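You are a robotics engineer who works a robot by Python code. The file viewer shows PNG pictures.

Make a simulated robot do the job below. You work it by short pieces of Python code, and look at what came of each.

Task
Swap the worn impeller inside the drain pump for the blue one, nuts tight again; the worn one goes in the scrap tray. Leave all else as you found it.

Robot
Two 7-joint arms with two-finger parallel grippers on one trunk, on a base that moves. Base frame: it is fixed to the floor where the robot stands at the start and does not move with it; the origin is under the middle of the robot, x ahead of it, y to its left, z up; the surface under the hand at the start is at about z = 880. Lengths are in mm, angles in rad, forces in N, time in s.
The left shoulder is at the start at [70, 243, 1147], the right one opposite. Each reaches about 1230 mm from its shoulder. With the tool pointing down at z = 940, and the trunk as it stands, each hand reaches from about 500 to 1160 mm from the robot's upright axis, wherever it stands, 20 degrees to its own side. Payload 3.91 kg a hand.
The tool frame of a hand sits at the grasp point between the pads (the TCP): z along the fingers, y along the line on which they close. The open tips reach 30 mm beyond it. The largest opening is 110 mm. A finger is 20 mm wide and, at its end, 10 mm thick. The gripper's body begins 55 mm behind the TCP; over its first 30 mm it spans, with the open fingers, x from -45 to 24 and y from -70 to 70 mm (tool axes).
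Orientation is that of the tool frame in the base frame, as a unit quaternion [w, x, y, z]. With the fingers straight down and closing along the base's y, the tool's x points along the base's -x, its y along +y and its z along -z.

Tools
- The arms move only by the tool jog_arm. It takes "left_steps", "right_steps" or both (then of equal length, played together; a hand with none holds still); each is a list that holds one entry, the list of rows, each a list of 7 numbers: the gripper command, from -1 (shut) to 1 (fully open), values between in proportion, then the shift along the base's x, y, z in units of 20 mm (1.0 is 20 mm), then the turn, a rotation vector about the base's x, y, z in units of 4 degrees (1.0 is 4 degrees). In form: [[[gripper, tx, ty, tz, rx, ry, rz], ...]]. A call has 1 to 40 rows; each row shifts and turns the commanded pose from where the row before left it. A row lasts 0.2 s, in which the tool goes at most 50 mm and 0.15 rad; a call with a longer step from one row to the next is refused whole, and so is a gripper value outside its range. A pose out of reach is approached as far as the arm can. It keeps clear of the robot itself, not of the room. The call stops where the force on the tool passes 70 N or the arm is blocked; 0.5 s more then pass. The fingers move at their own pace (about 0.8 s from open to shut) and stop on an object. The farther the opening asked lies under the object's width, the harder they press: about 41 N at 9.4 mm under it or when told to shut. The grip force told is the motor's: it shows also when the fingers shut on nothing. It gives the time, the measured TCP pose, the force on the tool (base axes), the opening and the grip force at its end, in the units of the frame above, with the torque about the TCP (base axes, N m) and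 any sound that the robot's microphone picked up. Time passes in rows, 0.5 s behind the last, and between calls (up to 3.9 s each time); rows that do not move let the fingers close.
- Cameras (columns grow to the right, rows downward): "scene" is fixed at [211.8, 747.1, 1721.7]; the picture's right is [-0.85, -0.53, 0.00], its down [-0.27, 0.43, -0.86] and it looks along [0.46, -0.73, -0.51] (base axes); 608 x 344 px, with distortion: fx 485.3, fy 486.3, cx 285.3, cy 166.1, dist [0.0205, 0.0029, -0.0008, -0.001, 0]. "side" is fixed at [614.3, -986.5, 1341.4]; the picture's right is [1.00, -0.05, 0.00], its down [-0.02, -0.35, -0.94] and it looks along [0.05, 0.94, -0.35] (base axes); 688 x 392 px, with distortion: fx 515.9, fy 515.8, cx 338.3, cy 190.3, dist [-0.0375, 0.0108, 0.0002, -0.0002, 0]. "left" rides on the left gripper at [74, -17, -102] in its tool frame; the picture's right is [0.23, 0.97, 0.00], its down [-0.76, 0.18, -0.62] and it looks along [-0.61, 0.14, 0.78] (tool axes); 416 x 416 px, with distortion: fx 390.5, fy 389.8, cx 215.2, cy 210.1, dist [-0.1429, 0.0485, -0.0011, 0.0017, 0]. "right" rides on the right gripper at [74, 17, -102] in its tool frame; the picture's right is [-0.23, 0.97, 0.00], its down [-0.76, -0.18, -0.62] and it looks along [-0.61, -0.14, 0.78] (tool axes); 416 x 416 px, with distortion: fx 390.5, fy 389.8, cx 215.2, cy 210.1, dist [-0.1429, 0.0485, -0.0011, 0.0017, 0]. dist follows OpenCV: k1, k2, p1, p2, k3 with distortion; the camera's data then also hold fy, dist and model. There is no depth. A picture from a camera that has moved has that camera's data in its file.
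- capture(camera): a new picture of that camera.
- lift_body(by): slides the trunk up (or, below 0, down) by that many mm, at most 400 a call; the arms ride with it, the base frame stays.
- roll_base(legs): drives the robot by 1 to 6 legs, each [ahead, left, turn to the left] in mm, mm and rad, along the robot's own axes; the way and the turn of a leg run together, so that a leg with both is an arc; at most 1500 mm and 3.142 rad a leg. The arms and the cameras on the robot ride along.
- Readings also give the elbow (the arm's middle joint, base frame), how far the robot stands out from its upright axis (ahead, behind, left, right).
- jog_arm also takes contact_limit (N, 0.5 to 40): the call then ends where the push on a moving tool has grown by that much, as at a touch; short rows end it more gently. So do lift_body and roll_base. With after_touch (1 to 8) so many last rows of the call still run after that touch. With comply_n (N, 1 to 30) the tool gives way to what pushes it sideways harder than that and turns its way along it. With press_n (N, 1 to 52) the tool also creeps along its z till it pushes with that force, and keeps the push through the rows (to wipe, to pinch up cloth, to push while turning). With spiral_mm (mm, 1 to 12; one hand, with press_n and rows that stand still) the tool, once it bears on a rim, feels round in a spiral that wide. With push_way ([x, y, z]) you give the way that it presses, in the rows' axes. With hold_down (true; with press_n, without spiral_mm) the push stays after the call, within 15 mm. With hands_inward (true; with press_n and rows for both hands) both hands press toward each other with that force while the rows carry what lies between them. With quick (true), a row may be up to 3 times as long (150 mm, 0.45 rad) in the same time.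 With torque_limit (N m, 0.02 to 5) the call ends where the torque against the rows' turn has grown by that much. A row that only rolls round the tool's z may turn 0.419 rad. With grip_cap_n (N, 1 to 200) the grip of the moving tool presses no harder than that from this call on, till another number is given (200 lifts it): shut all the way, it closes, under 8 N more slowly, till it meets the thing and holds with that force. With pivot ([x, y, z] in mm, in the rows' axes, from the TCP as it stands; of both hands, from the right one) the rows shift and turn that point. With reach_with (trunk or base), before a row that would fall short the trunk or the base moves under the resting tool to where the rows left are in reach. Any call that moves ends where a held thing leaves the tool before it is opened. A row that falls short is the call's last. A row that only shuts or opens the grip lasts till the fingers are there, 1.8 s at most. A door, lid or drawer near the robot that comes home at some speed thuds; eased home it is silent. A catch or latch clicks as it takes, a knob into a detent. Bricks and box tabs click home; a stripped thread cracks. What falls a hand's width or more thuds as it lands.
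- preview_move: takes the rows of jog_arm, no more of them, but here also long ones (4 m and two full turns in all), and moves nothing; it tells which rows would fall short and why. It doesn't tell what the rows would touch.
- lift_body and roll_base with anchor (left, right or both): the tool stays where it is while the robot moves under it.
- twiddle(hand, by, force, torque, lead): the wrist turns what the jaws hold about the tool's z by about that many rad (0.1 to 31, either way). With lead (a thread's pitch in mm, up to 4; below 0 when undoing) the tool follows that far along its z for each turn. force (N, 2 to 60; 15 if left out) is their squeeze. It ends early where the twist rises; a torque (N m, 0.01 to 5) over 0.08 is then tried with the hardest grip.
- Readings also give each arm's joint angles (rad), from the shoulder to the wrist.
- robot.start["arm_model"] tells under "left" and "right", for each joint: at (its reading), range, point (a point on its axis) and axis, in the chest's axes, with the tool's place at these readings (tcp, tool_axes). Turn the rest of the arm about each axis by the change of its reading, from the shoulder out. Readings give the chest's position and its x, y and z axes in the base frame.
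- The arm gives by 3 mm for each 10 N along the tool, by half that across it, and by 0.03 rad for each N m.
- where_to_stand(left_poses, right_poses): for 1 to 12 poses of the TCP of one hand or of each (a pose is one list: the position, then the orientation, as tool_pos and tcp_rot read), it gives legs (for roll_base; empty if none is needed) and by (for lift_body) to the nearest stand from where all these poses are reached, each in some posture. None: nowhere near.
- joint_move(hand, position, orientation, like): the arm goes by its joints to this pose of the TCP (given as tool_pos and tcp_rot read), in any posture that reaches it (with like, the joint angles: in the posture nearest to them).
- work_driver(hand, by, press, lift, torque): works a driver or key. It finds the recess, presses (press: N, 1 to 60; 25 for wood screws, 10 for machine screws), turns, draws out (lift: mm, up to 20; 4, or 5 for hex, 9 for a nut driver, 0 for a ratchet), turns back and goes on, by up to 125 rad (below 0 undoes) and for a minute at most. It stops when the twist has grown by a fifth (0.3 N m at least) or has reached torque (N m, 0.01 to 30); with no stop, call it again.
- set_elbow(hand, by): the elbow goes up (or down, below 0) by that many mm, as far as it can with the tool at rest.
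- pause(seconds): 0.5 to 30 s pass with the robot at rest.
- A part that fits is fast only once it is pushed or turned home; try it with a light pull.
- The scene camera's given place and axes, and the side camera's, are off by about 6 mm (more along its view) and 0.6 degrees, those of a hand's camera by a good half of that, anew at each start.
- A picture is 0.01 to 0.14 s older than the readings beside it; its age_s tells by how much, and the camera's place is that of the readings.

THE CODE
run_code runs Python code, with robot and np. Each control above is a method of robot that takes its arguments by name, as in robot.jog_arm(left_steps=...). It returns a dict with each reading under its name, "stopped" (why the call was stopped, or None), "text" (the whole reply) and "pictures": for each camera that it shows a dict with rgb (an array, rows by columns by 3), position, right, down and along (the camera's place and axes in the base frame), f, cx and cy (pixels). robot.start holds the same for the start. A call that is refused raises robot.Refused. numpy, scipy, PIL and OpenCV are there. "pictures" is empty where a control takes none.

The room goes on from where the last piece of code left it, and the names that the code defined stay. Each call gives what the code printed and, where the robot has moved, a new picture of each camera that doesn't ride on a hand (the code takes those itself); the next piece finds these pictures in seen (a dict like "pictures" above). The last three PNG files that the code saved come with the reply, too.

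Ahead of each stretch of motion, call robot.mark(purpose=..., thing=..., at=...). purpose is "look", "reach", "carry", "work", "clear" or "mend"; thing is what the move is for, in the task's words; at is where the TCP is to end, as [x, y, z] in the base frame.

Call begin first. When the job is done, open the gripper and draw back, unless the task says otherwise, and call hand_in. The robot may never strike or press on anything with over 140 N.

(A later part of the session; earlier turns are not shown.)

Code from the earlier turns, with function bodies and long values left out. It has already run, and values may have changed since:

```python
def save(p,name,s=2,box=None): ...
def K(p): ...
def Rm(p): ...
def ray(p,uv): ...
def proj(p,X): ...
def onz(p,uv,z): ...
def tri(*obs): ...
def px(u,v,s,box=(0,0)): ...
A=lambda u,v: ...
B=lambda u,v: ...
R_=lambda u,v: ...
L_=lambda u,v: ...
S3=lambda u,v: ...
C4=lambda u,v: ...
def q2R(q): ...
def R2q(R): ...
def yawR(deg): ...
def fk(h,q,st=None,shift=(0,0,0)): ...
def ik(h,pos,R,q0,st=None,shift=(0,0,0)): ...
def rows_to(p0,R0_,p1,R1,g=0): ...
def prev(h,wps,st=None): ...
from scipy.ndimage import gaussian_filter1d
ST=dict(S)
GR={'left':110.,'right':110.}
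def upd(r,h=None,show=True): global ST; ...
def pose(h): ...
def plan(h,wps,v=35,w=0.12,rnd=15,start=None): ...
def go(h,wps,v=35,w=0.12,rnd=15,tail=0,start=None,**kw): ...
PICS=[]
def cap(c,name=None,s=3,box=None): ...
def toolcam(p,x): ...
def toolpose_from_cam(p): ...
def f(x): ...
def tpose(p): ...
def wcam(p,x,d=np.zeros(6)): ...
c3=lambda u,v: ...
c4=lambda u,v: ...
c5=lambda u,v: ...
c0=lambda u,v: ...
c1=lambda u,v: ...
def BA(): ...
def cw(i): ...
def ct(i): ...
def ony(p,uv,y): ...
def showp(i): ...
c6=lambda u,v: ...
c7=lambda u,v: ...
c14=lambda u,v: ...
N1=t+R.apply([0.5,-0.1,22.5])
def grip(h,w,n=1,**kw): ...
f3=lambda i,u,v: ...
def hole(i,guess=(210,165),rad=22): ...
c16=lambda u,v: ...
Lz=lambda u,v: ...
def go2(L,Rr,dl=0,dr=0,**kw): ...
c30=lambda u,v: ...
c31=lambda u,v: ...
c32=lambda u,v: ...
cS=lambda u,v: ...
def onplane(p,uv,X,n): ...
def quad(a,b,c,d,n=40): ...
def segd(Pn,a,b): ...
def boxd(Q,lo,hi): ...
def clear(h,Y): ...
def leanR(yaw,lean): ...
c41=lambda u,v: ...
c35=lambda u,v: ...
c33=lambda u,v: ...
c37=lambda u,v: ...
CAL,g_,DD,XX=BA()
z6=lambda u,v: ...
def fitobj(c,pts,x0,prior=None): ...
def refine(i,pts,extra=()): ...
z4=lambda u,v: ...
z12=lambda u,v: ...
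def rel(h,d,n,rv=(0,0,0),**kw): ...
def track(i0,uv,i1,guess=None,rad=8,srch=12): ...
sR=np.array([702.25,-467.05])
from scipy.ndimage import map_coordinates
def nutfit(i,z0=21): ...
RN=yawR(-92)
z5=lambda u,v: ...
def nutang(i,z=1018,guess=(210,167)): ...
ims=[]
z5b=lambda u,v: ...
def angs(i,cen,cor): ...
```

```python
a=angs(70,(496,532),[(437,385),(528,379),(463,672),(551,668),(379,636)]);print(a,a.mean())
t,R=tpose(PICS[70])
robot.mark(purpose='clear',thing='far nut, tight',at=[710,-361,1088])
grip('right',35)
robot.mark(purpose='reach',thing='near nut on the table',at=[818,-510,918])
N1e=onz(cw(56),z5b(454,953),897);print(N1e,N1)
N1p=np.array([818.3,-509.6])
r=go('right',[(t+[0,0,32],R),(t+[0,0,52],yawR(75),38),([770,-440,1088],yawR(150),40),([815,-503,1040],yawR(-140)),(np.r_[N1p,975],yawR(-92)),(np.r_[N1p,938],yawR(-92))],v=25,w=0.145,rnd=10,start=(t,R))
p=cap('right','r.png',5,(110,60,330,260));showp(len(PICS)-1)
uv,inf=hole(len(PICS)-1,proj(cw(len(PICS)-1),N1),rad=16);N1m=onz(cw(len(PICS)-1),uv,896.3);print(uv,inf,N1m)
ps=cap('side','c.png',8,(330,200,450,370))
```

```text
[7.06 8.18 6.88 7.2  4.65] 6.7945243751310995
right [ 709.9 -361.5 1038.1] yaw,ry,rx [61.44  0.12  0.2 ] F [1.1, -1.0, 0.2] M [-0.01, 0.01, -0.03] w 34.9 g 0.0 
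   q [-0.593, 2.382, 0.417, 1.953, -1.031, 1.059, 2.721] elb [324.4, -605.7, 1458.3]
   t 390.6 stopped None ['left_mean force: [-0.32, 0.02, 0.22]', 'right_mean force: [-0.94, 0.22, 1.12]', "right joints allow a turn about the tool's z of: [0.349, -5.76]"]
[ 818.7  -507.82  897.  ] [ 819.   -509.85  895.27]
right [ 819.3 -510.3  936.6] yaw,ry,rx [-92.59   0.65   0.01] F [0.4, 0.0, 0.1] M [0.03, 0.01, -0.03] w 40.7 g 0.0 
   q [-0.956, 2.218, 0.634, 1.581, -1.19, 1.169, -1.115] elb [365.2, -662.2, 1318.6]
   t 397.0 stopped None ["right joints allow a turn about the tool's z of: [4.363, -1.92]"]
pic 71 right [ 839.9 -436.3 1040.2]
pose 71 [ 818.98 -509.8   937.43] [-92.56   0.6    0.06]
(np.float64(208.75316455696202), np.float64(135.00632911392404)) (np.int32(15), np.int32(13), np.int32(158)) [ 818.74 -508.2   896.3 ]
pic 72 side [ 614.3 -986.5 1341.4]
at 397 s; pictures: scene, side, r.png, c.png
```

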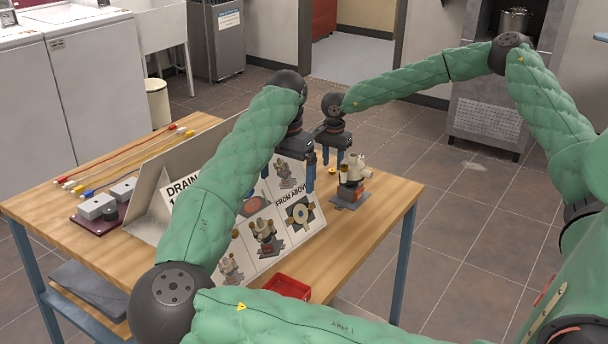

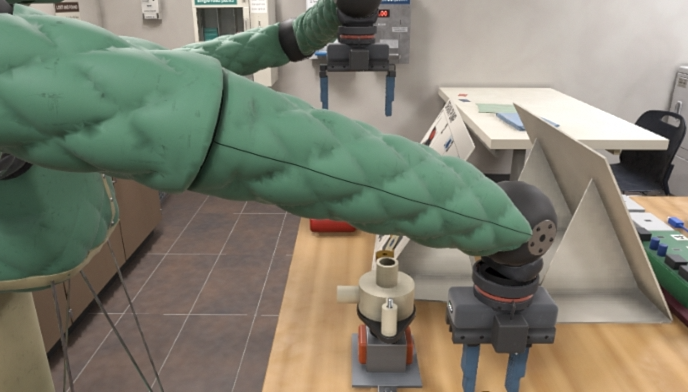

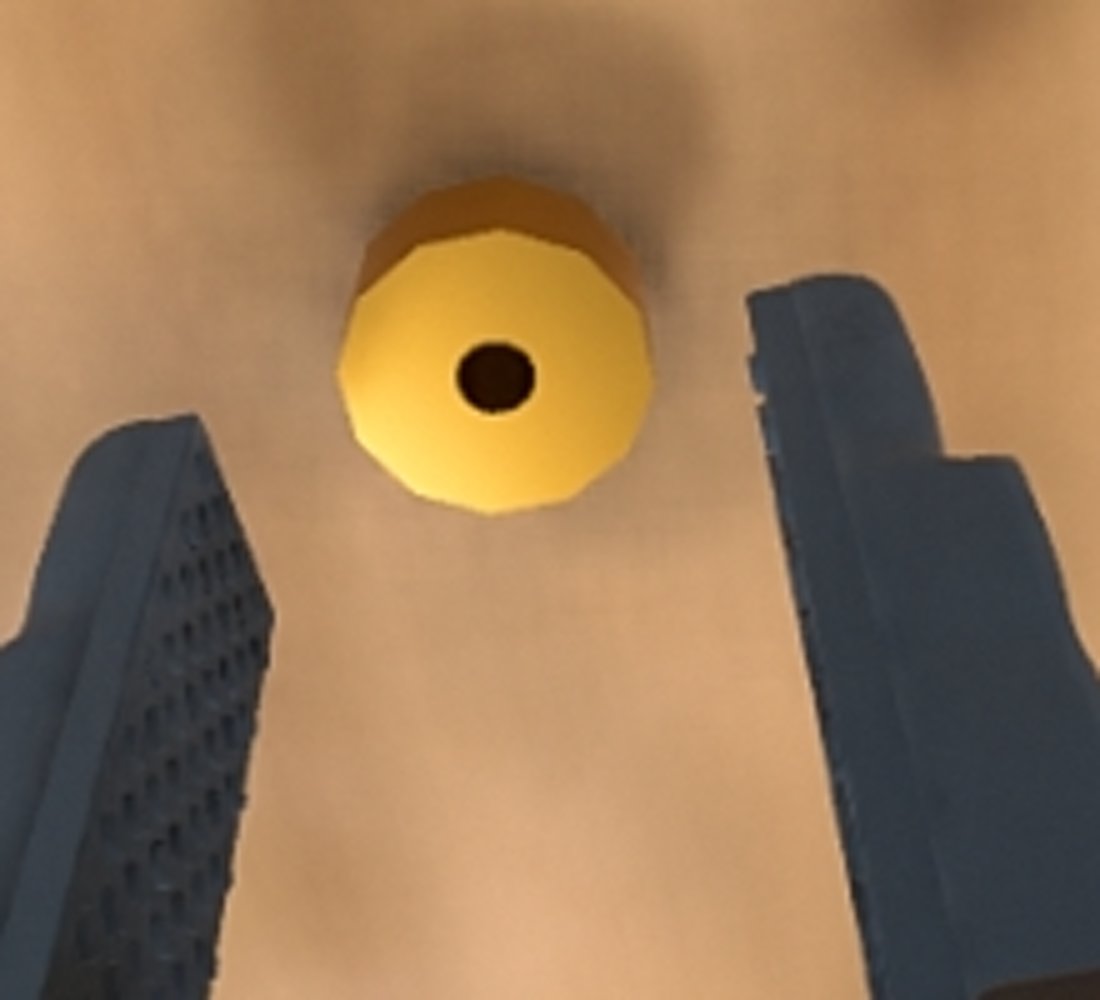

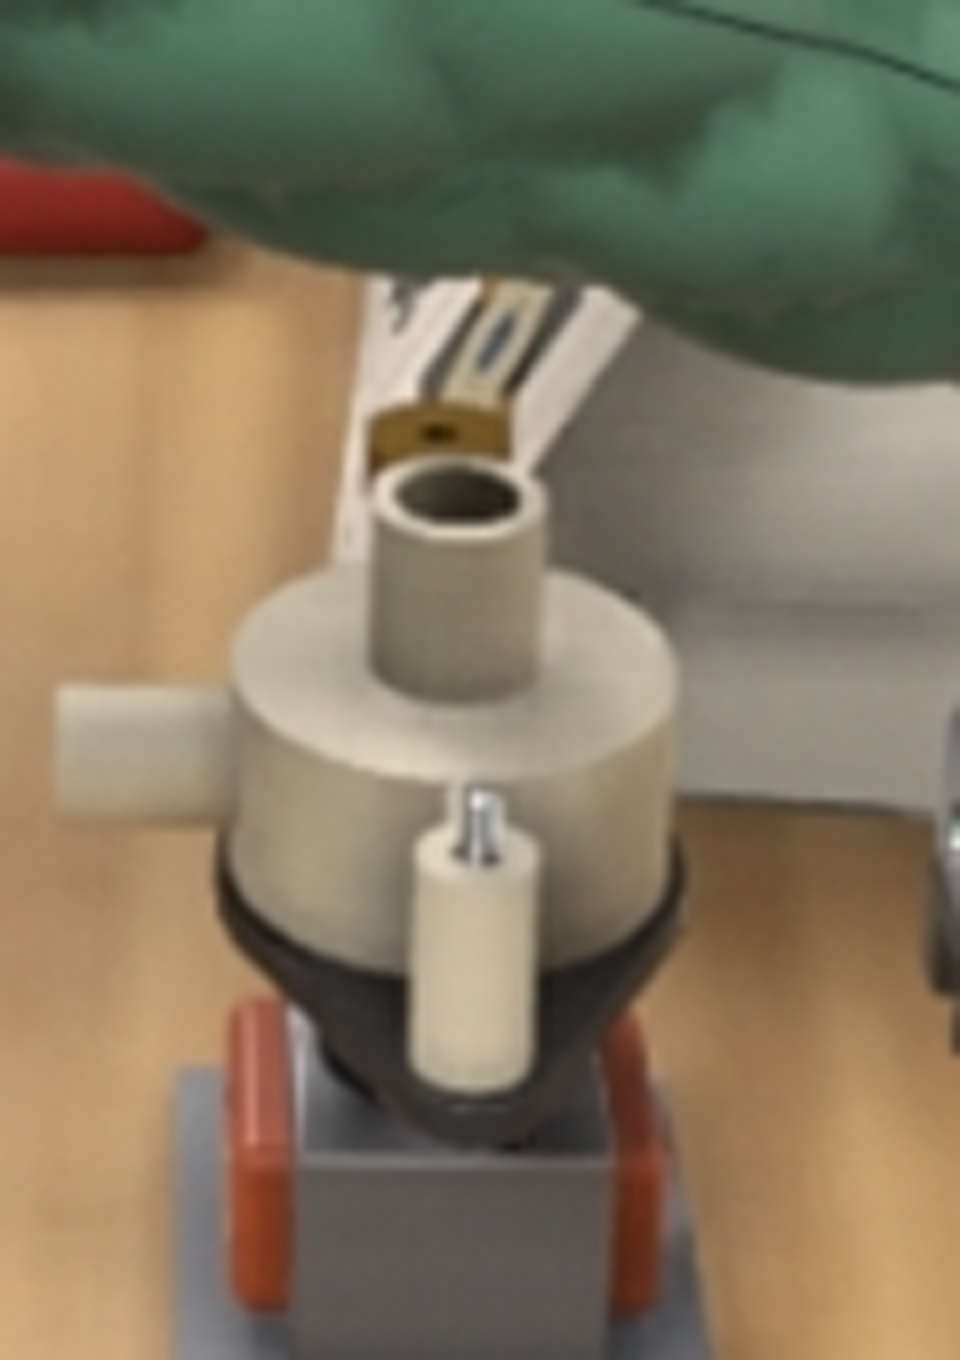

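```python
r=go('right',[([818.8,-508.3,918.3],yawR(-92),34)],v=9,start=tpose(PICS[71]))
r=grip('right',19)
p=cap('right','a.png',5,(110,60,330,260));NG=showp(len(PICS)-1)
C,_,_,rad=nutfit(len(PICS)-1);print(C,rad)
assert 23<ST['right_gripper_width']<26 and abs(C[0])<3
nb=onz(ct(len(PICS)-1),hole(len(PICS)-1)[0],21.3+(12.688/rad-1)*123*0.7);print(nb)
robot.mark(purpose='carry',thing='near nut onto its stud',at=[702,-467,1044])
t,R=NG
T=np.r_[sR,1056]-RN.apply([nb[0],nb[1],0])
r=go('right',[(t+[0,0,70],RN),([790,-498,1070],),(T+[0,0,30],),(T,)],v=32,rnd=11,start=NG)
p=cap('right','r.png',5,(110,20,330,260));showp(len(PICS)-1)
ps=cap('side','c.png',12,(355,260,425,340))
```

```text
right [ 816.3 -508.1  916.8] yaw,ry,rx [-92.19  -0.16  -0.  ] F [0.1, -0.7, 0.1] M [0.0, 0.02, -0.02] w 34.7 g 0.0 
   q [-0.96, 2.234, 0.595, 1.59, -1.189, 1.114, -1.117] elb [370.6, -658.7, 1321.3]
   t 398.5 stopped None ["right joints allow a turn about the tool's z of: [4.363, -1.92]"]
right [ 818.5 -508.8  917.7] yaw,ry,rx [-92.19   0.    -0.  ] F [-0.4, 0.0, 0.9] M [0.04, 0.02, -0.01] w 24.2 g 23.6 
   q [-0.962, 2.234, 0.597, 1.588, -1.187, 1.115, -1.119] elb [370.6, -658.7, 1321.3]
   t 399.0 stopped None ['left_mean force: [0.03, 0.2, -0.12]', 'right_mean force: [-0.2, 0.29, 0.14]', "right joints allow a turn about the tool's z of: [4.363, -1.92]"]
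pic 73 right [ 838.5 -434.5 1020.9]
pose 73 [ 818.66 -508.32  918.3 ] [-92.16  -0.01  -0.  ]
[ 0.42  0.22 21.  ] 12.555833333333334
[-0.31  0.03 22.21]
right [ 703.7 -467.7 1056.5] yaw,ry,rx [-91.78  -0.24   0.08] F [0.0, 0.1, -1.3] M [-0.02, -0.01, -0.05] w 24.4 g 23.8 
   q [-0.618, 2.098, 0.557, 1.895, -1.21, 1.314, -0.963] elb [261.3, -700.2, 1363.2]
   t 401.8 stopped None ["right joints allow a turn about the tool's z of: [4.189, -2.094]"]
pic 74 right [ 722.9 -394.8 1160.4]
pose 74 [ 703.82 -467.84 1057.33] [-91.74  -0.18   0.12]
pic 75 side [ 614.3 -986.5 1341.4]
at 402 s; pictures: scene, side, a.png, r.png, c.png
```

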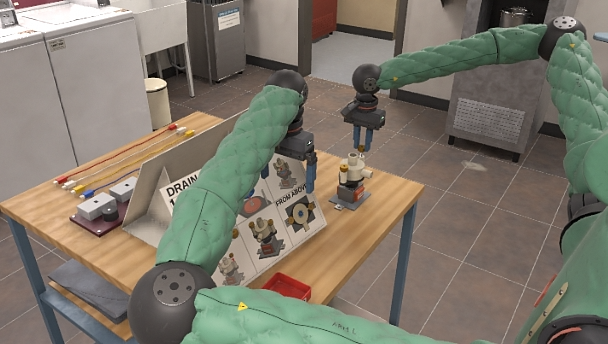

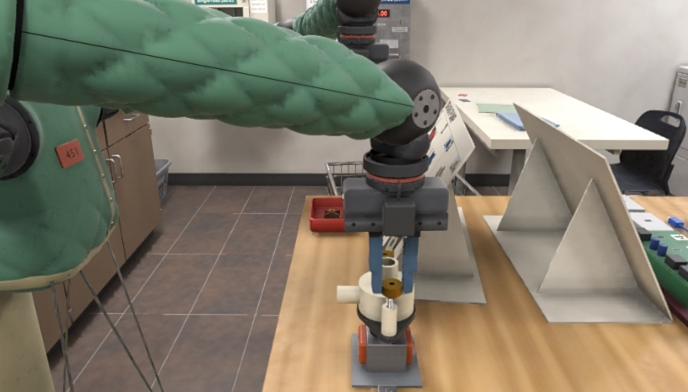

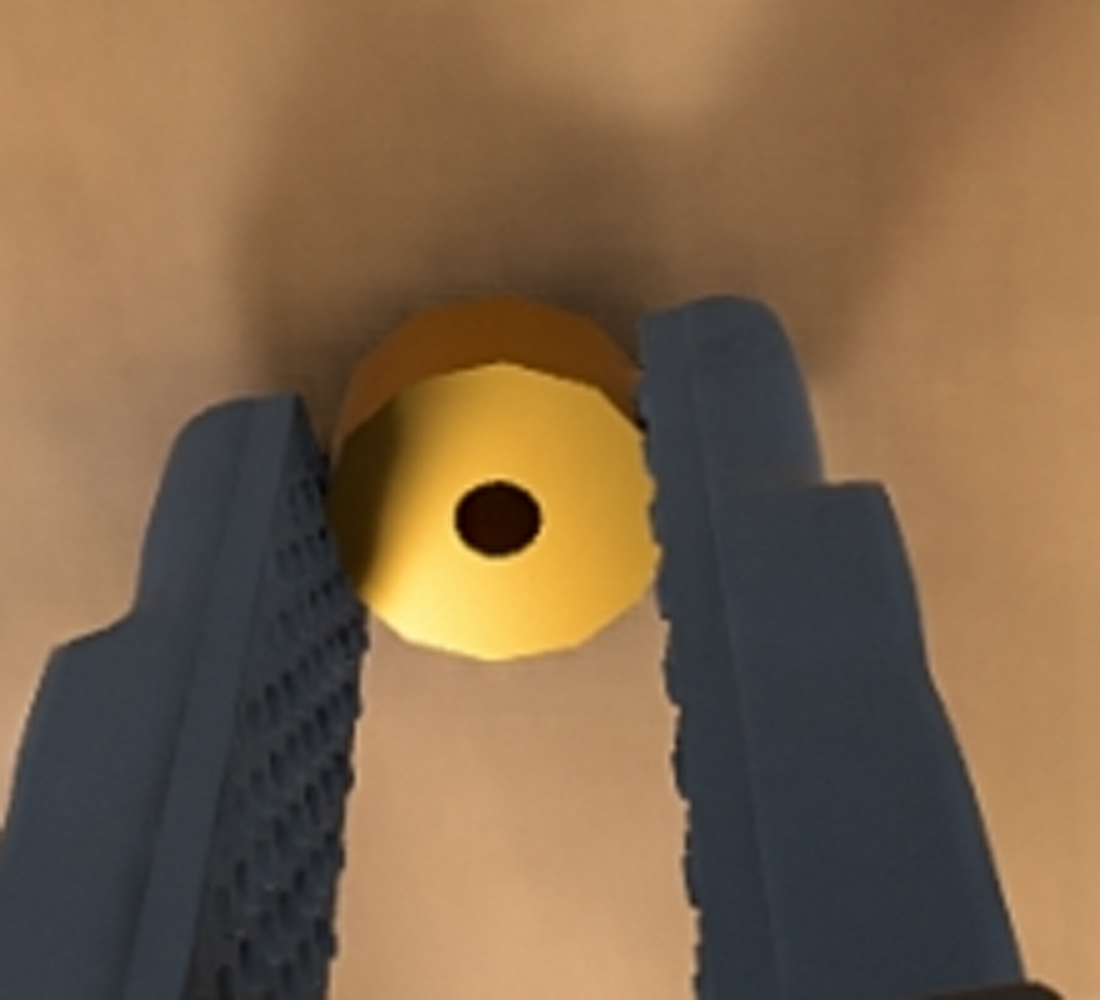

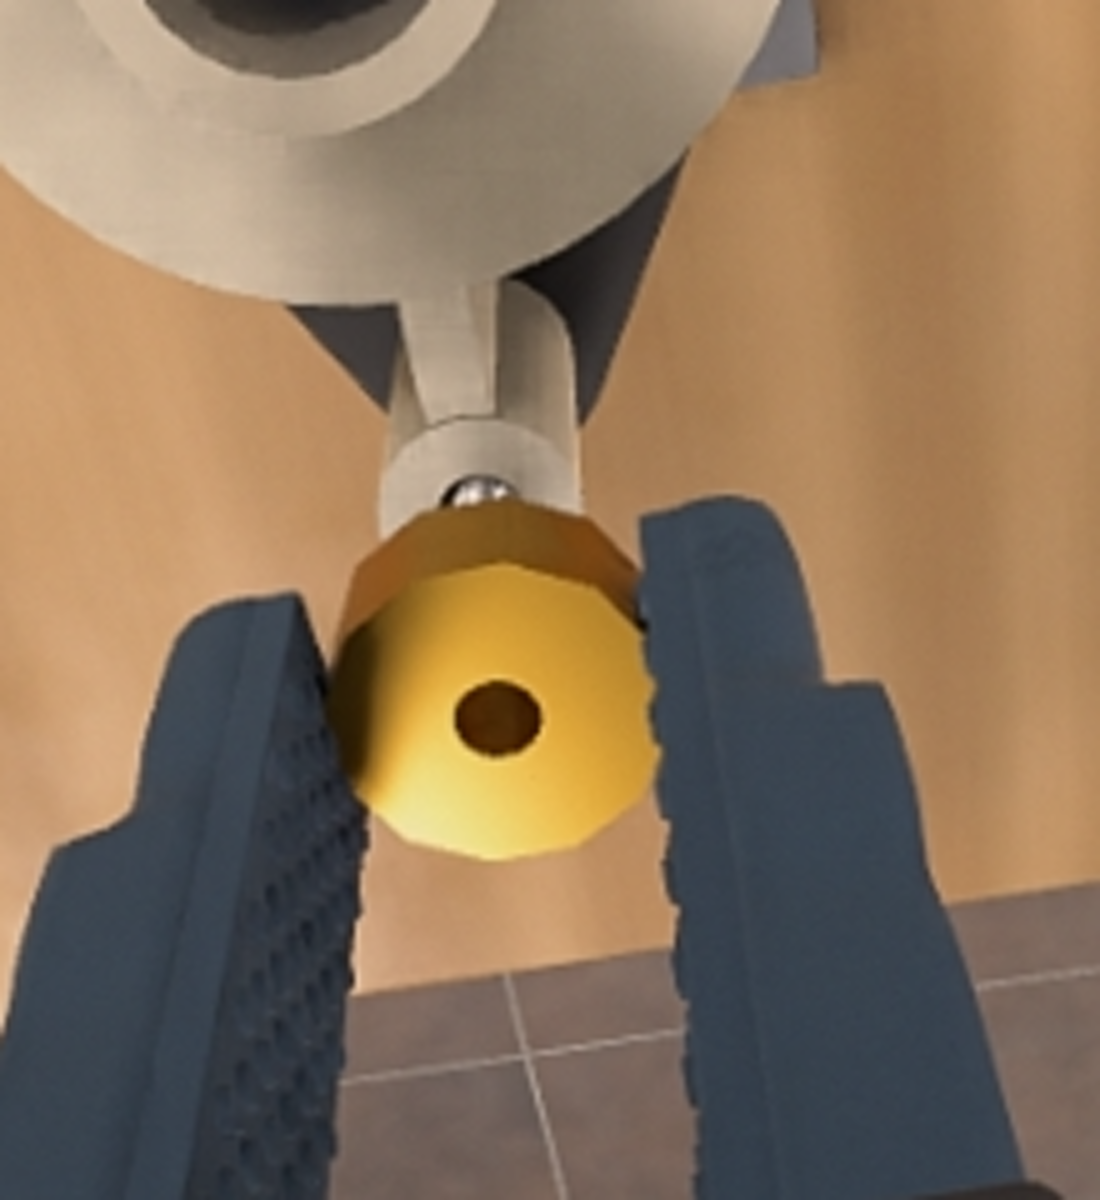

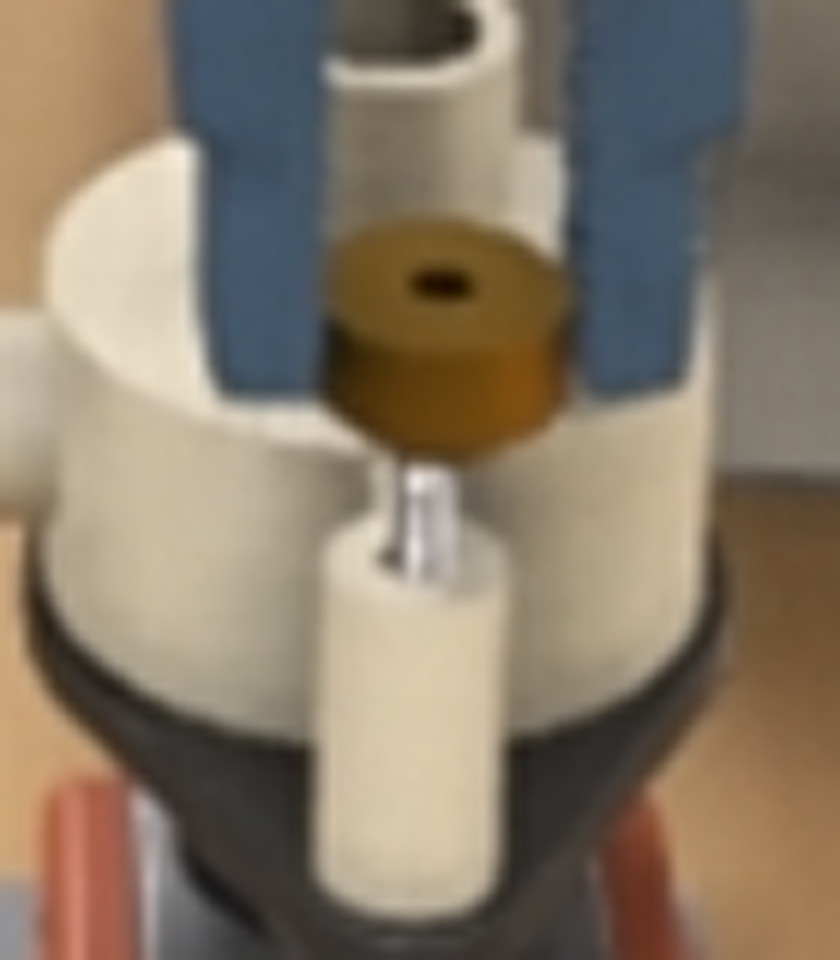

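```python
z12b=lambda u,v:px(u,v,12,(355,260))
t,R=refine(74,[(np.r_[sR,1001.3],z5(485,510)),(XX['pl+-'],z5(818,74))],[(75,nb,z12b(441,284))])
b=t+R.apply(nb+[0,0,17]);e=sR-b[:2];print(b,e)
assert np.linalg.norm(e)<3
r=rel('right',[e[0]*0.85,e[1]*0.85,-3],2)
p=cap('right','r.png',5,(110,20,330,260));showp(len(PICS)-1)
ps=cap('side','c.png',12,(355,260,425,340))
t,R=refine(76,[(np.r_[sR,1001.3],np.array(track(74,z5(470,410),76,rad=7))+[3,20.2]),(XX['pl+-'],track(74,z5(818,74),76))],[(77,nb,track(75,z12b(441,284),77,rad=4))])
b=t+R.apply(nb+[0,0,17]);e=sR-b[:2];print(b,e)
```

```text
d [-0.61 -0.23 -0.52] [0.16 0.03 0.06] [ 0.54  0.96 -0.55 -1.51  0.79 -0.69]
[ 703.34 -468.19 1017.6 ] [-1.09  1.14]
right [ 701.7 -466.3 1053.6] yaw,ry,rx [-91.78  -0.24   0.08] F [0.0, -0.3, 0.6] M [0.01, 0.01, -0.02] w 24.4 g 23.8 
   q [-0.618, 2.098, 0.555, 1.901, -1.213, 1.311, -0.96] elb [263.8, -700.9, 1359.9]
   t 402.5 stopped None ["right joints allow a turn about the tool's z of: [4.189, -2.094]"]
pic 76 right [ 721.8 -393.5 1155.7]
pose 76 [ 702.32 -466.62 1053.61] [-91.72  -0.2    0.05]
pic 77 side [ 614.3 -986.5 1341.4]
track [207.6  105.27] 0.942
track [276.37  36.23] 0.971
track [389.96 284.88] 0.991
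d [-0.64 -0.44  0.3 ] [0.17 0.06 0.07] [ 0.4   1.32 -0.73 -1.71  0.23 -0.32]
[ 701.79 -467.21 1014.71] [0.46 0.16]
at 403 s; pictures: scene, side, r.png, c.png
```

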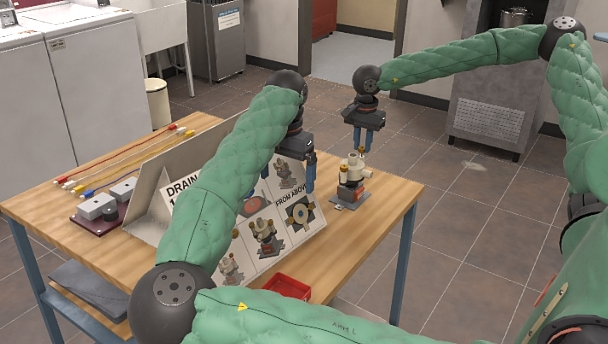

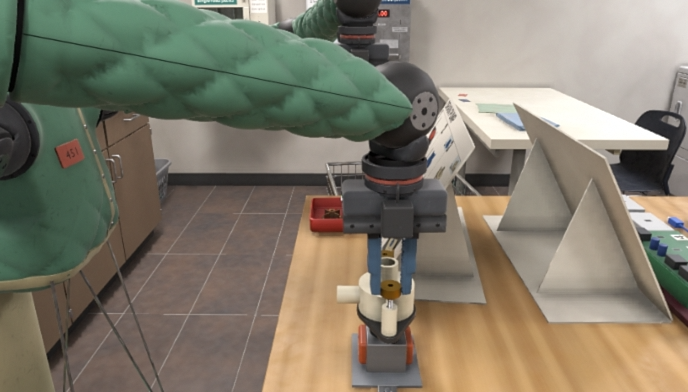

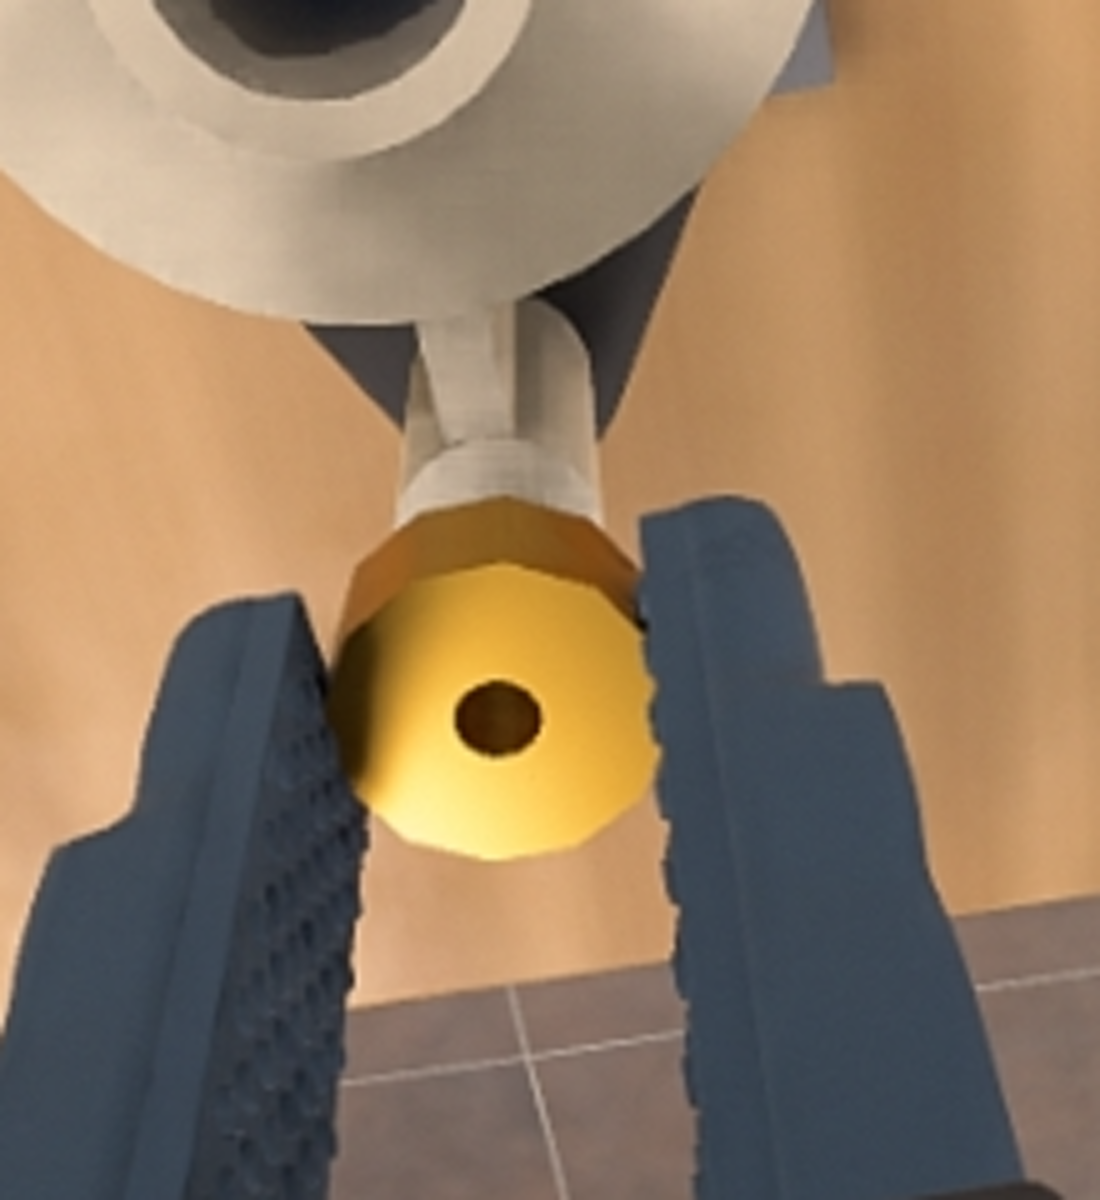

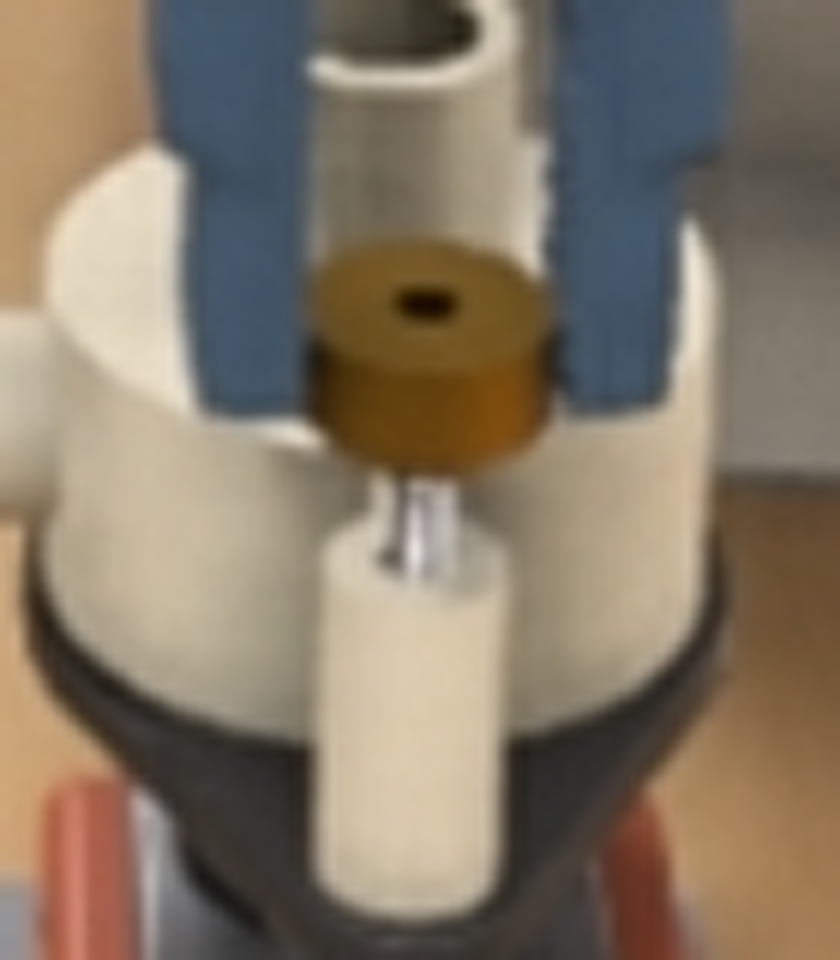

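```python
r=rel('right',[0.4,0,-15],10,contact_limit=5)
p=cap('right','r.png',5,(110,20,330,260));showp(len(PICS)-1)
ps=cap('side','c.png',12,(355,260,425,340))
uv=track(75,z12b(441,284),len(PICS)-1,rad=4,srch=14);print(ony(cw(75),uv,-467.05),XX['nutR'])
```

```text
right [ 702.2 -466.  1044.3] yaw,ry,rx [-91.78  -0.24  -0.08] F [1.4, -3.8, 1.0] M [-0.05, -0.02, -0.02] w 24.4 g 23.4 
   q [-0.627, 2.1, 0.548, 1.904, -1.222, 1.297, -0.955] elb [267.1, -701.3, 1361.5]
   t 404.5 stopped stopped in row 7 (right hand): the force on the tool changed by as much as was asked; the commanded pose now lies on the row's line, as far along as the tool got ["right joints allow a turn about the tool's z of: [4.189, -2.094]", "stopped in row 7 (right hand): the force on the tool changed by as much as was asked; the commanded pose now lies on the row's line, as far along as the tool got"]
pic 78 right [ 722.1 -393.8 1147.2]
pose 78 [ 702.62 -466.68 1044.77] [-91.79  -0.19  -0.08]
pic 79 side [ 614.3 -986.5 1341.4]
track [389.96 292.04] 0.985
[ 701.98 -467.05 1021.78] [ 702.15 -467.07 1017.79]
at 404 s; pictures: scene, side, r.png, c.png
```

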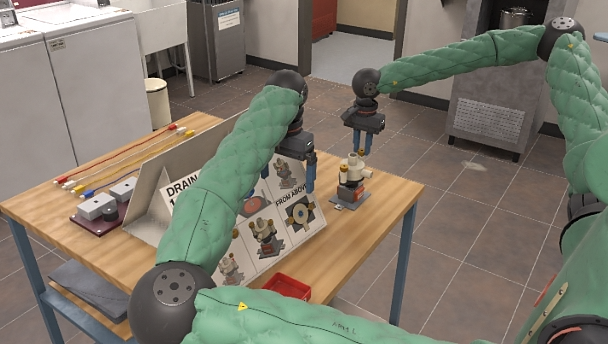

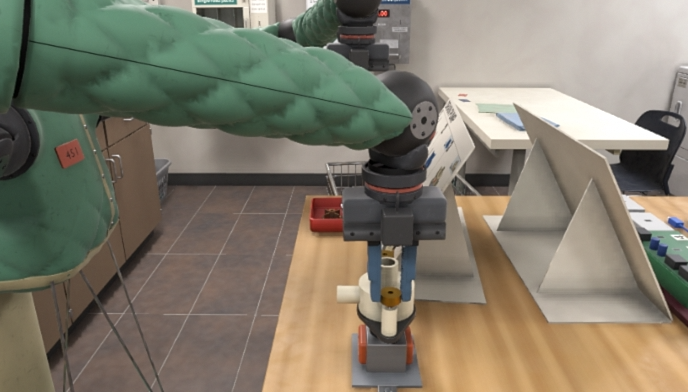

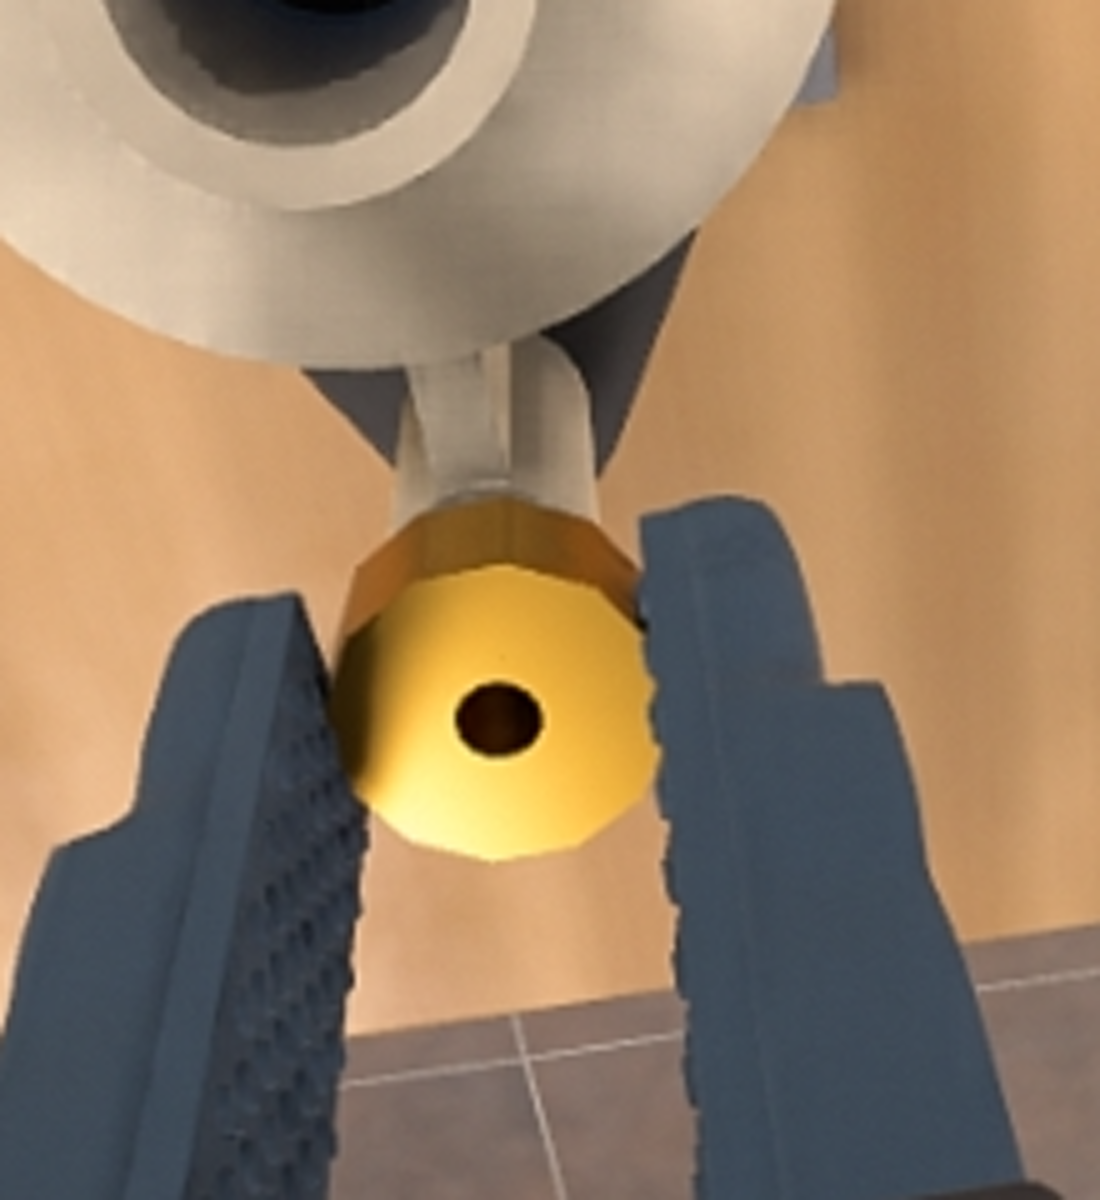

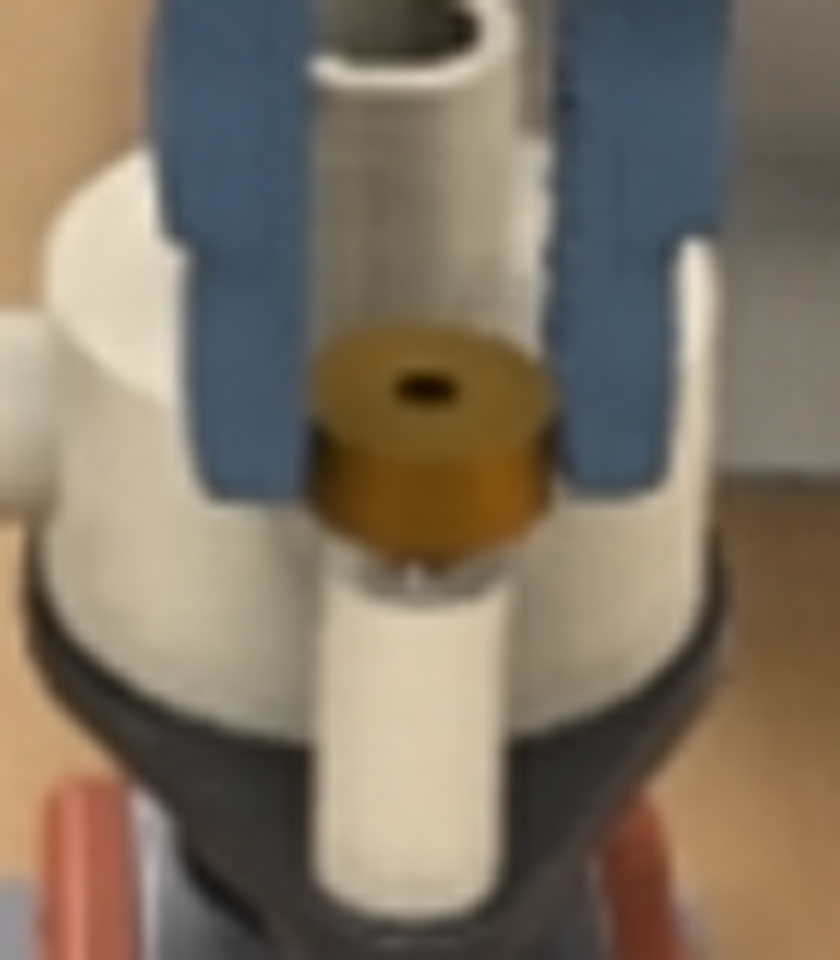

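```python
robot.mark(purpose='work',thing='near nut: screw down tight',at=[702,-467,1039])
r=upd(robot.twiddle(hand='right',by=24.8,force=15,torque=0.25,lead=1.0),'right')
p=cap('right','r.png',5,(110,60,330,260));showp(len(PICS)-1)
ps=cap('side','c.png',12,(355,260,425,340))
uv=track(75,z12b(441,284),len(PICS)-1,guess=(390,295),rad=3,srch=5);print(ony(cw(75),uv,-467.05),XX['nutR'])
print(nutang(len(PICS)-2))
```

```text
right [ 702.5 -466.1 1038.9] yaw,ry,rx [105.93  -0.75  -0.71] F [0.7, 0.3, -0.6] M [-0.02, -0.01, 0.0] w 38.7 g 0.0 
   q [-0.443, 2.505, 0.058, 1.909, -0.819, 0.89, 1.62] elb [287.8, -564.9, 1524.9]
   t 464.9 stopped None ['left_mean force: [-0.02, -0.03, -0.16]', 'right_mean force: [-0.55, 0.6, -0.82]', 'fingers rolled: 24.801', 'strokes: 9']
pic 80 right [ 704.5 -540.8 1142.2]
pose 80 [ 702.2  -466.08 1039.13] [106.01  -0.82  -0.66]
pic 81 side [ 614.3 -986.5 1341.4]
track [389.96 294.88] 0.987
[ 702.09 -467.05 1017.93] [ 702.15 -467.07 1017.79]
(array([ 702.23, -466.63, 1018.  ]), np.float64(1.6), np.float64(0.078))
at 465 s; pictures: scene, side, r.png, c.png
```

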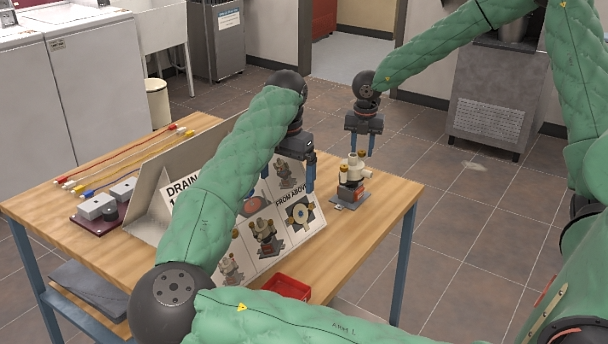

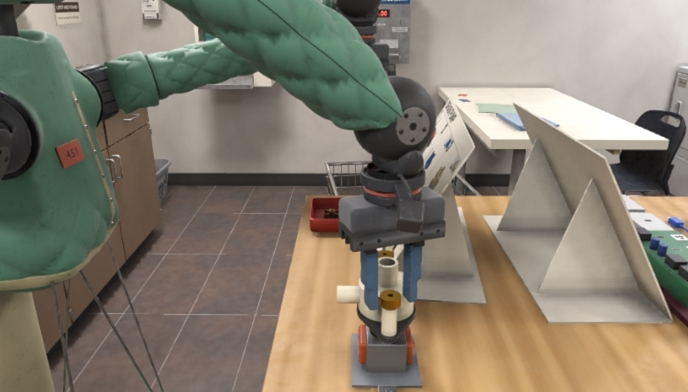

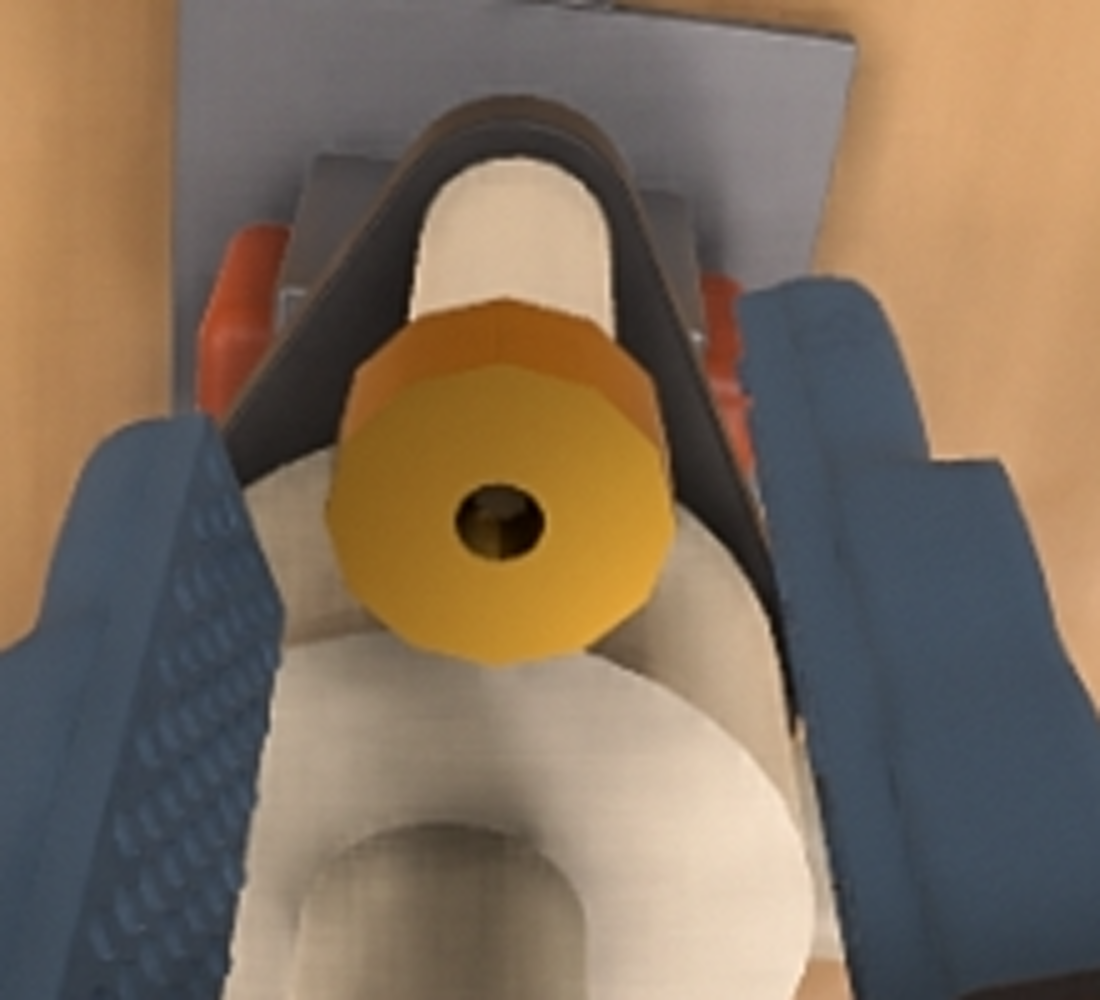

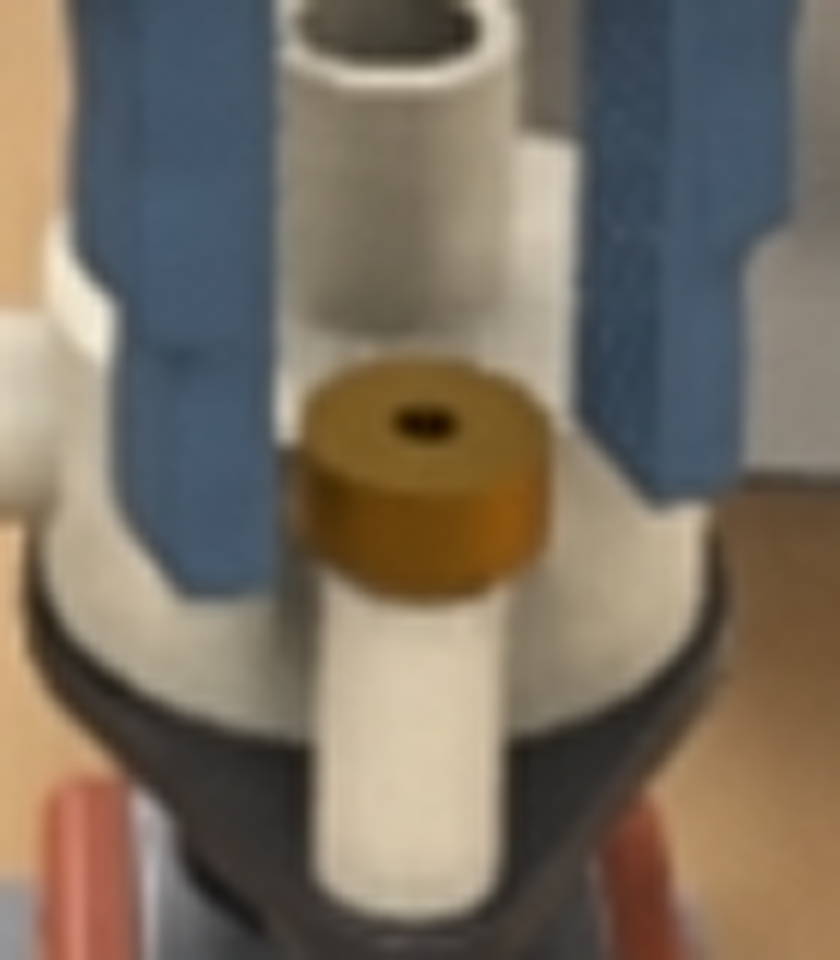

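```python
GR['right']=38
r=go('right',[([702.3,-466.5,1038.2],yawR(106.5),30)],v=5,w=0.1,start=tpose(PICS[80]))
r=grip('right',0,n=1)
r=rel('right',[0,0,0],18,rv=(0,0,-45),torque_limit=0.5)
p=cap('right','r.png',5,(110,60,330,260));showp(len(PICS)-1);print(nutang(len(PICS)-1))
```

```text
right [ 701.8 -468.4 1037.3] yaw,ry,rx [106.74  -0.23   0.12] F [0.7, 1.0, 0.8] M [0.02, -0.03, -0.03] w 29.7 g 0.0 
   q [-0.454, 2.428, 0.12, 1.906, -0.89, 0.956, 1.656] elb [285.0, -590.0, 1500.6]
   t 465.7 stopped None ["right joints allow a turn about the tool's z of: [1.396, -4.887]"]
right [ 702.1 -466.7 1037.2] yaw,ry,rx [106.74  -0.39   0.14] F [2.5, -0.2, 0.6] M [-0.06, -0.09, -0.03] w 24.2 g 40.7 
   q [-0.454, 2.428, 0.122, 1.906, -0.892, 0.955, 1.656] elb [285.0, -590.0, 1500.6]
   t 466.2 stopped None ['left_mean force: [-0.41, 0.22, 0.23]', 'right_mean force: [1.75, -0.94, 0.21]', "right joints allow a turn about the tool's z of: [1.396, -4.887]"]
right [ 701.8 -466.6 1037.2] yaw,ry,rx [62.52 -0.51  0.04] F [6.8, -0.5, -0.3] M [0.01, -0.01, 0.32] w 24.2 g 40.7 
   q [-0.464, 2.363, 0.18, 1.908, -0.967, 1.009, 2.484] elb [275.0, -618.1, 1474.9]
   t 471.7 stopped None ["right joints allow a turn about the tool's z of: [0.698, -5.585]"]
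pic 82 right [ 652.1 -525.3 1140.3]
pose 82 [ 702.13 -467.08 1038.01] [62.48 -0.55  0.02]
(array([ 703.58, -468.38, 1018.  ]), np.float64(2.1), np.float64(0.017))
at 472 s; pictures: scene, side, r.png
```

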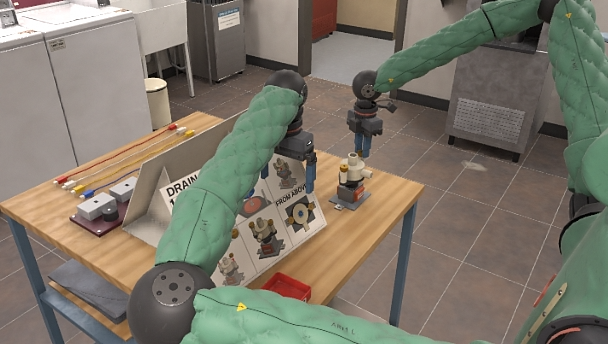

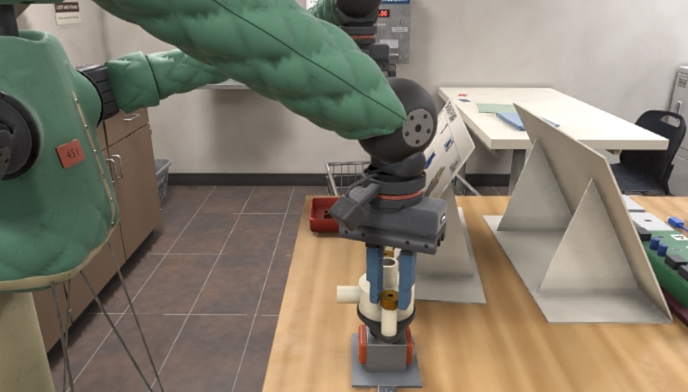

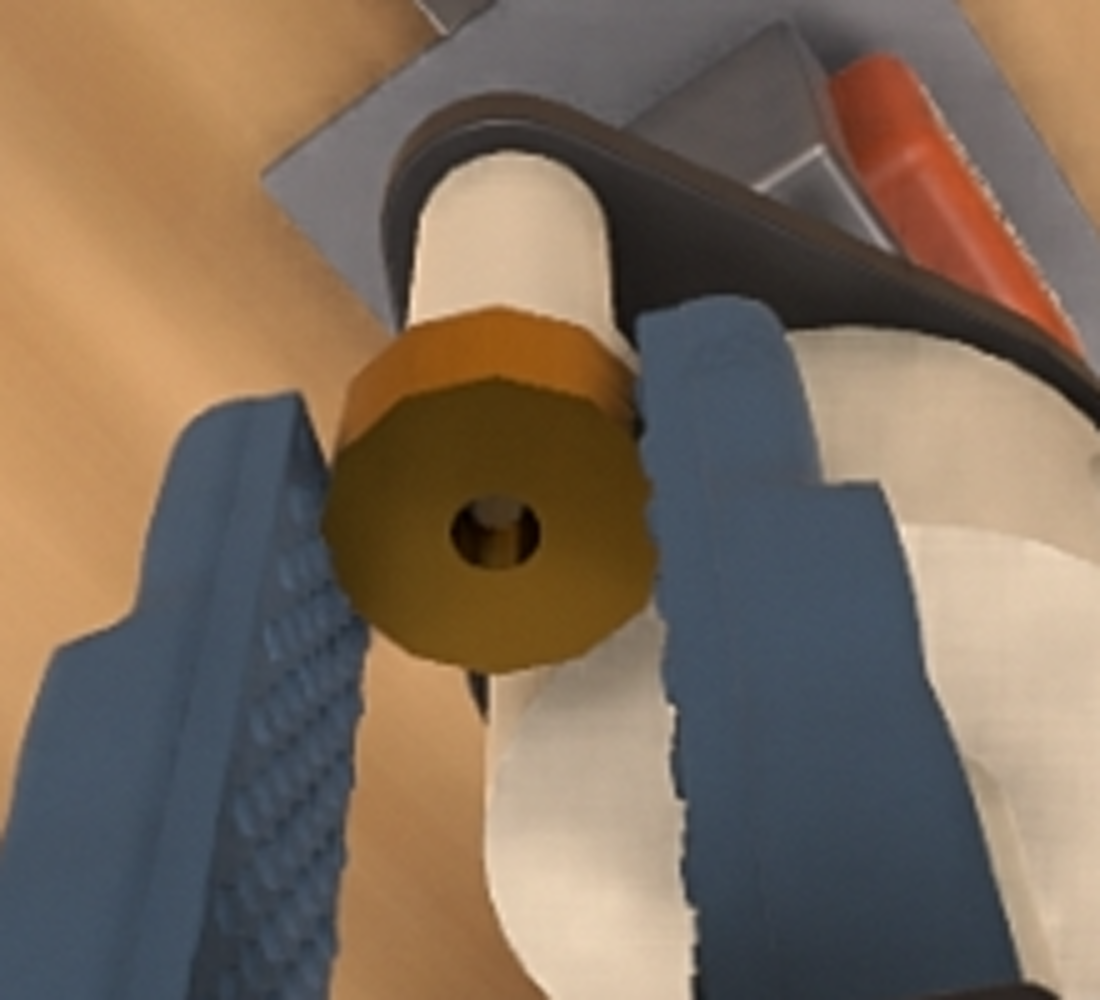

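```python
r=rel('right',[0.4,0,0],8,rv=(0,0,-16),torque_limit=0.2)
p=cap('right','r.png',5,(110,60,330,260));showp(len(PICS)-1)
```

```text
right [ 703.1 -466.4 1037.4] yaw,ry,rx [46.67  0.11 -0.05] F [-3.1, 0.4, 0.2] M [0.02, 0.05, 0.44] w 24.7 g 40.9 
   q [-0.461, 2.409, 0.145, 1.901, -0.911, 0.983, 2.723] elb [282.1, -600.7, 1490.4]
   t 474.3 stopped None ["right joints allow a turn about the tool's z of: [0.349, -5.934]"]
pic 83 right [ 640.3 -508.2 1141.3]
pose 83 [ 703.23 -466.22 1038.33] [46.66  0.08 -0.02]
at 474 s; pictures: scene, side, r.png
```

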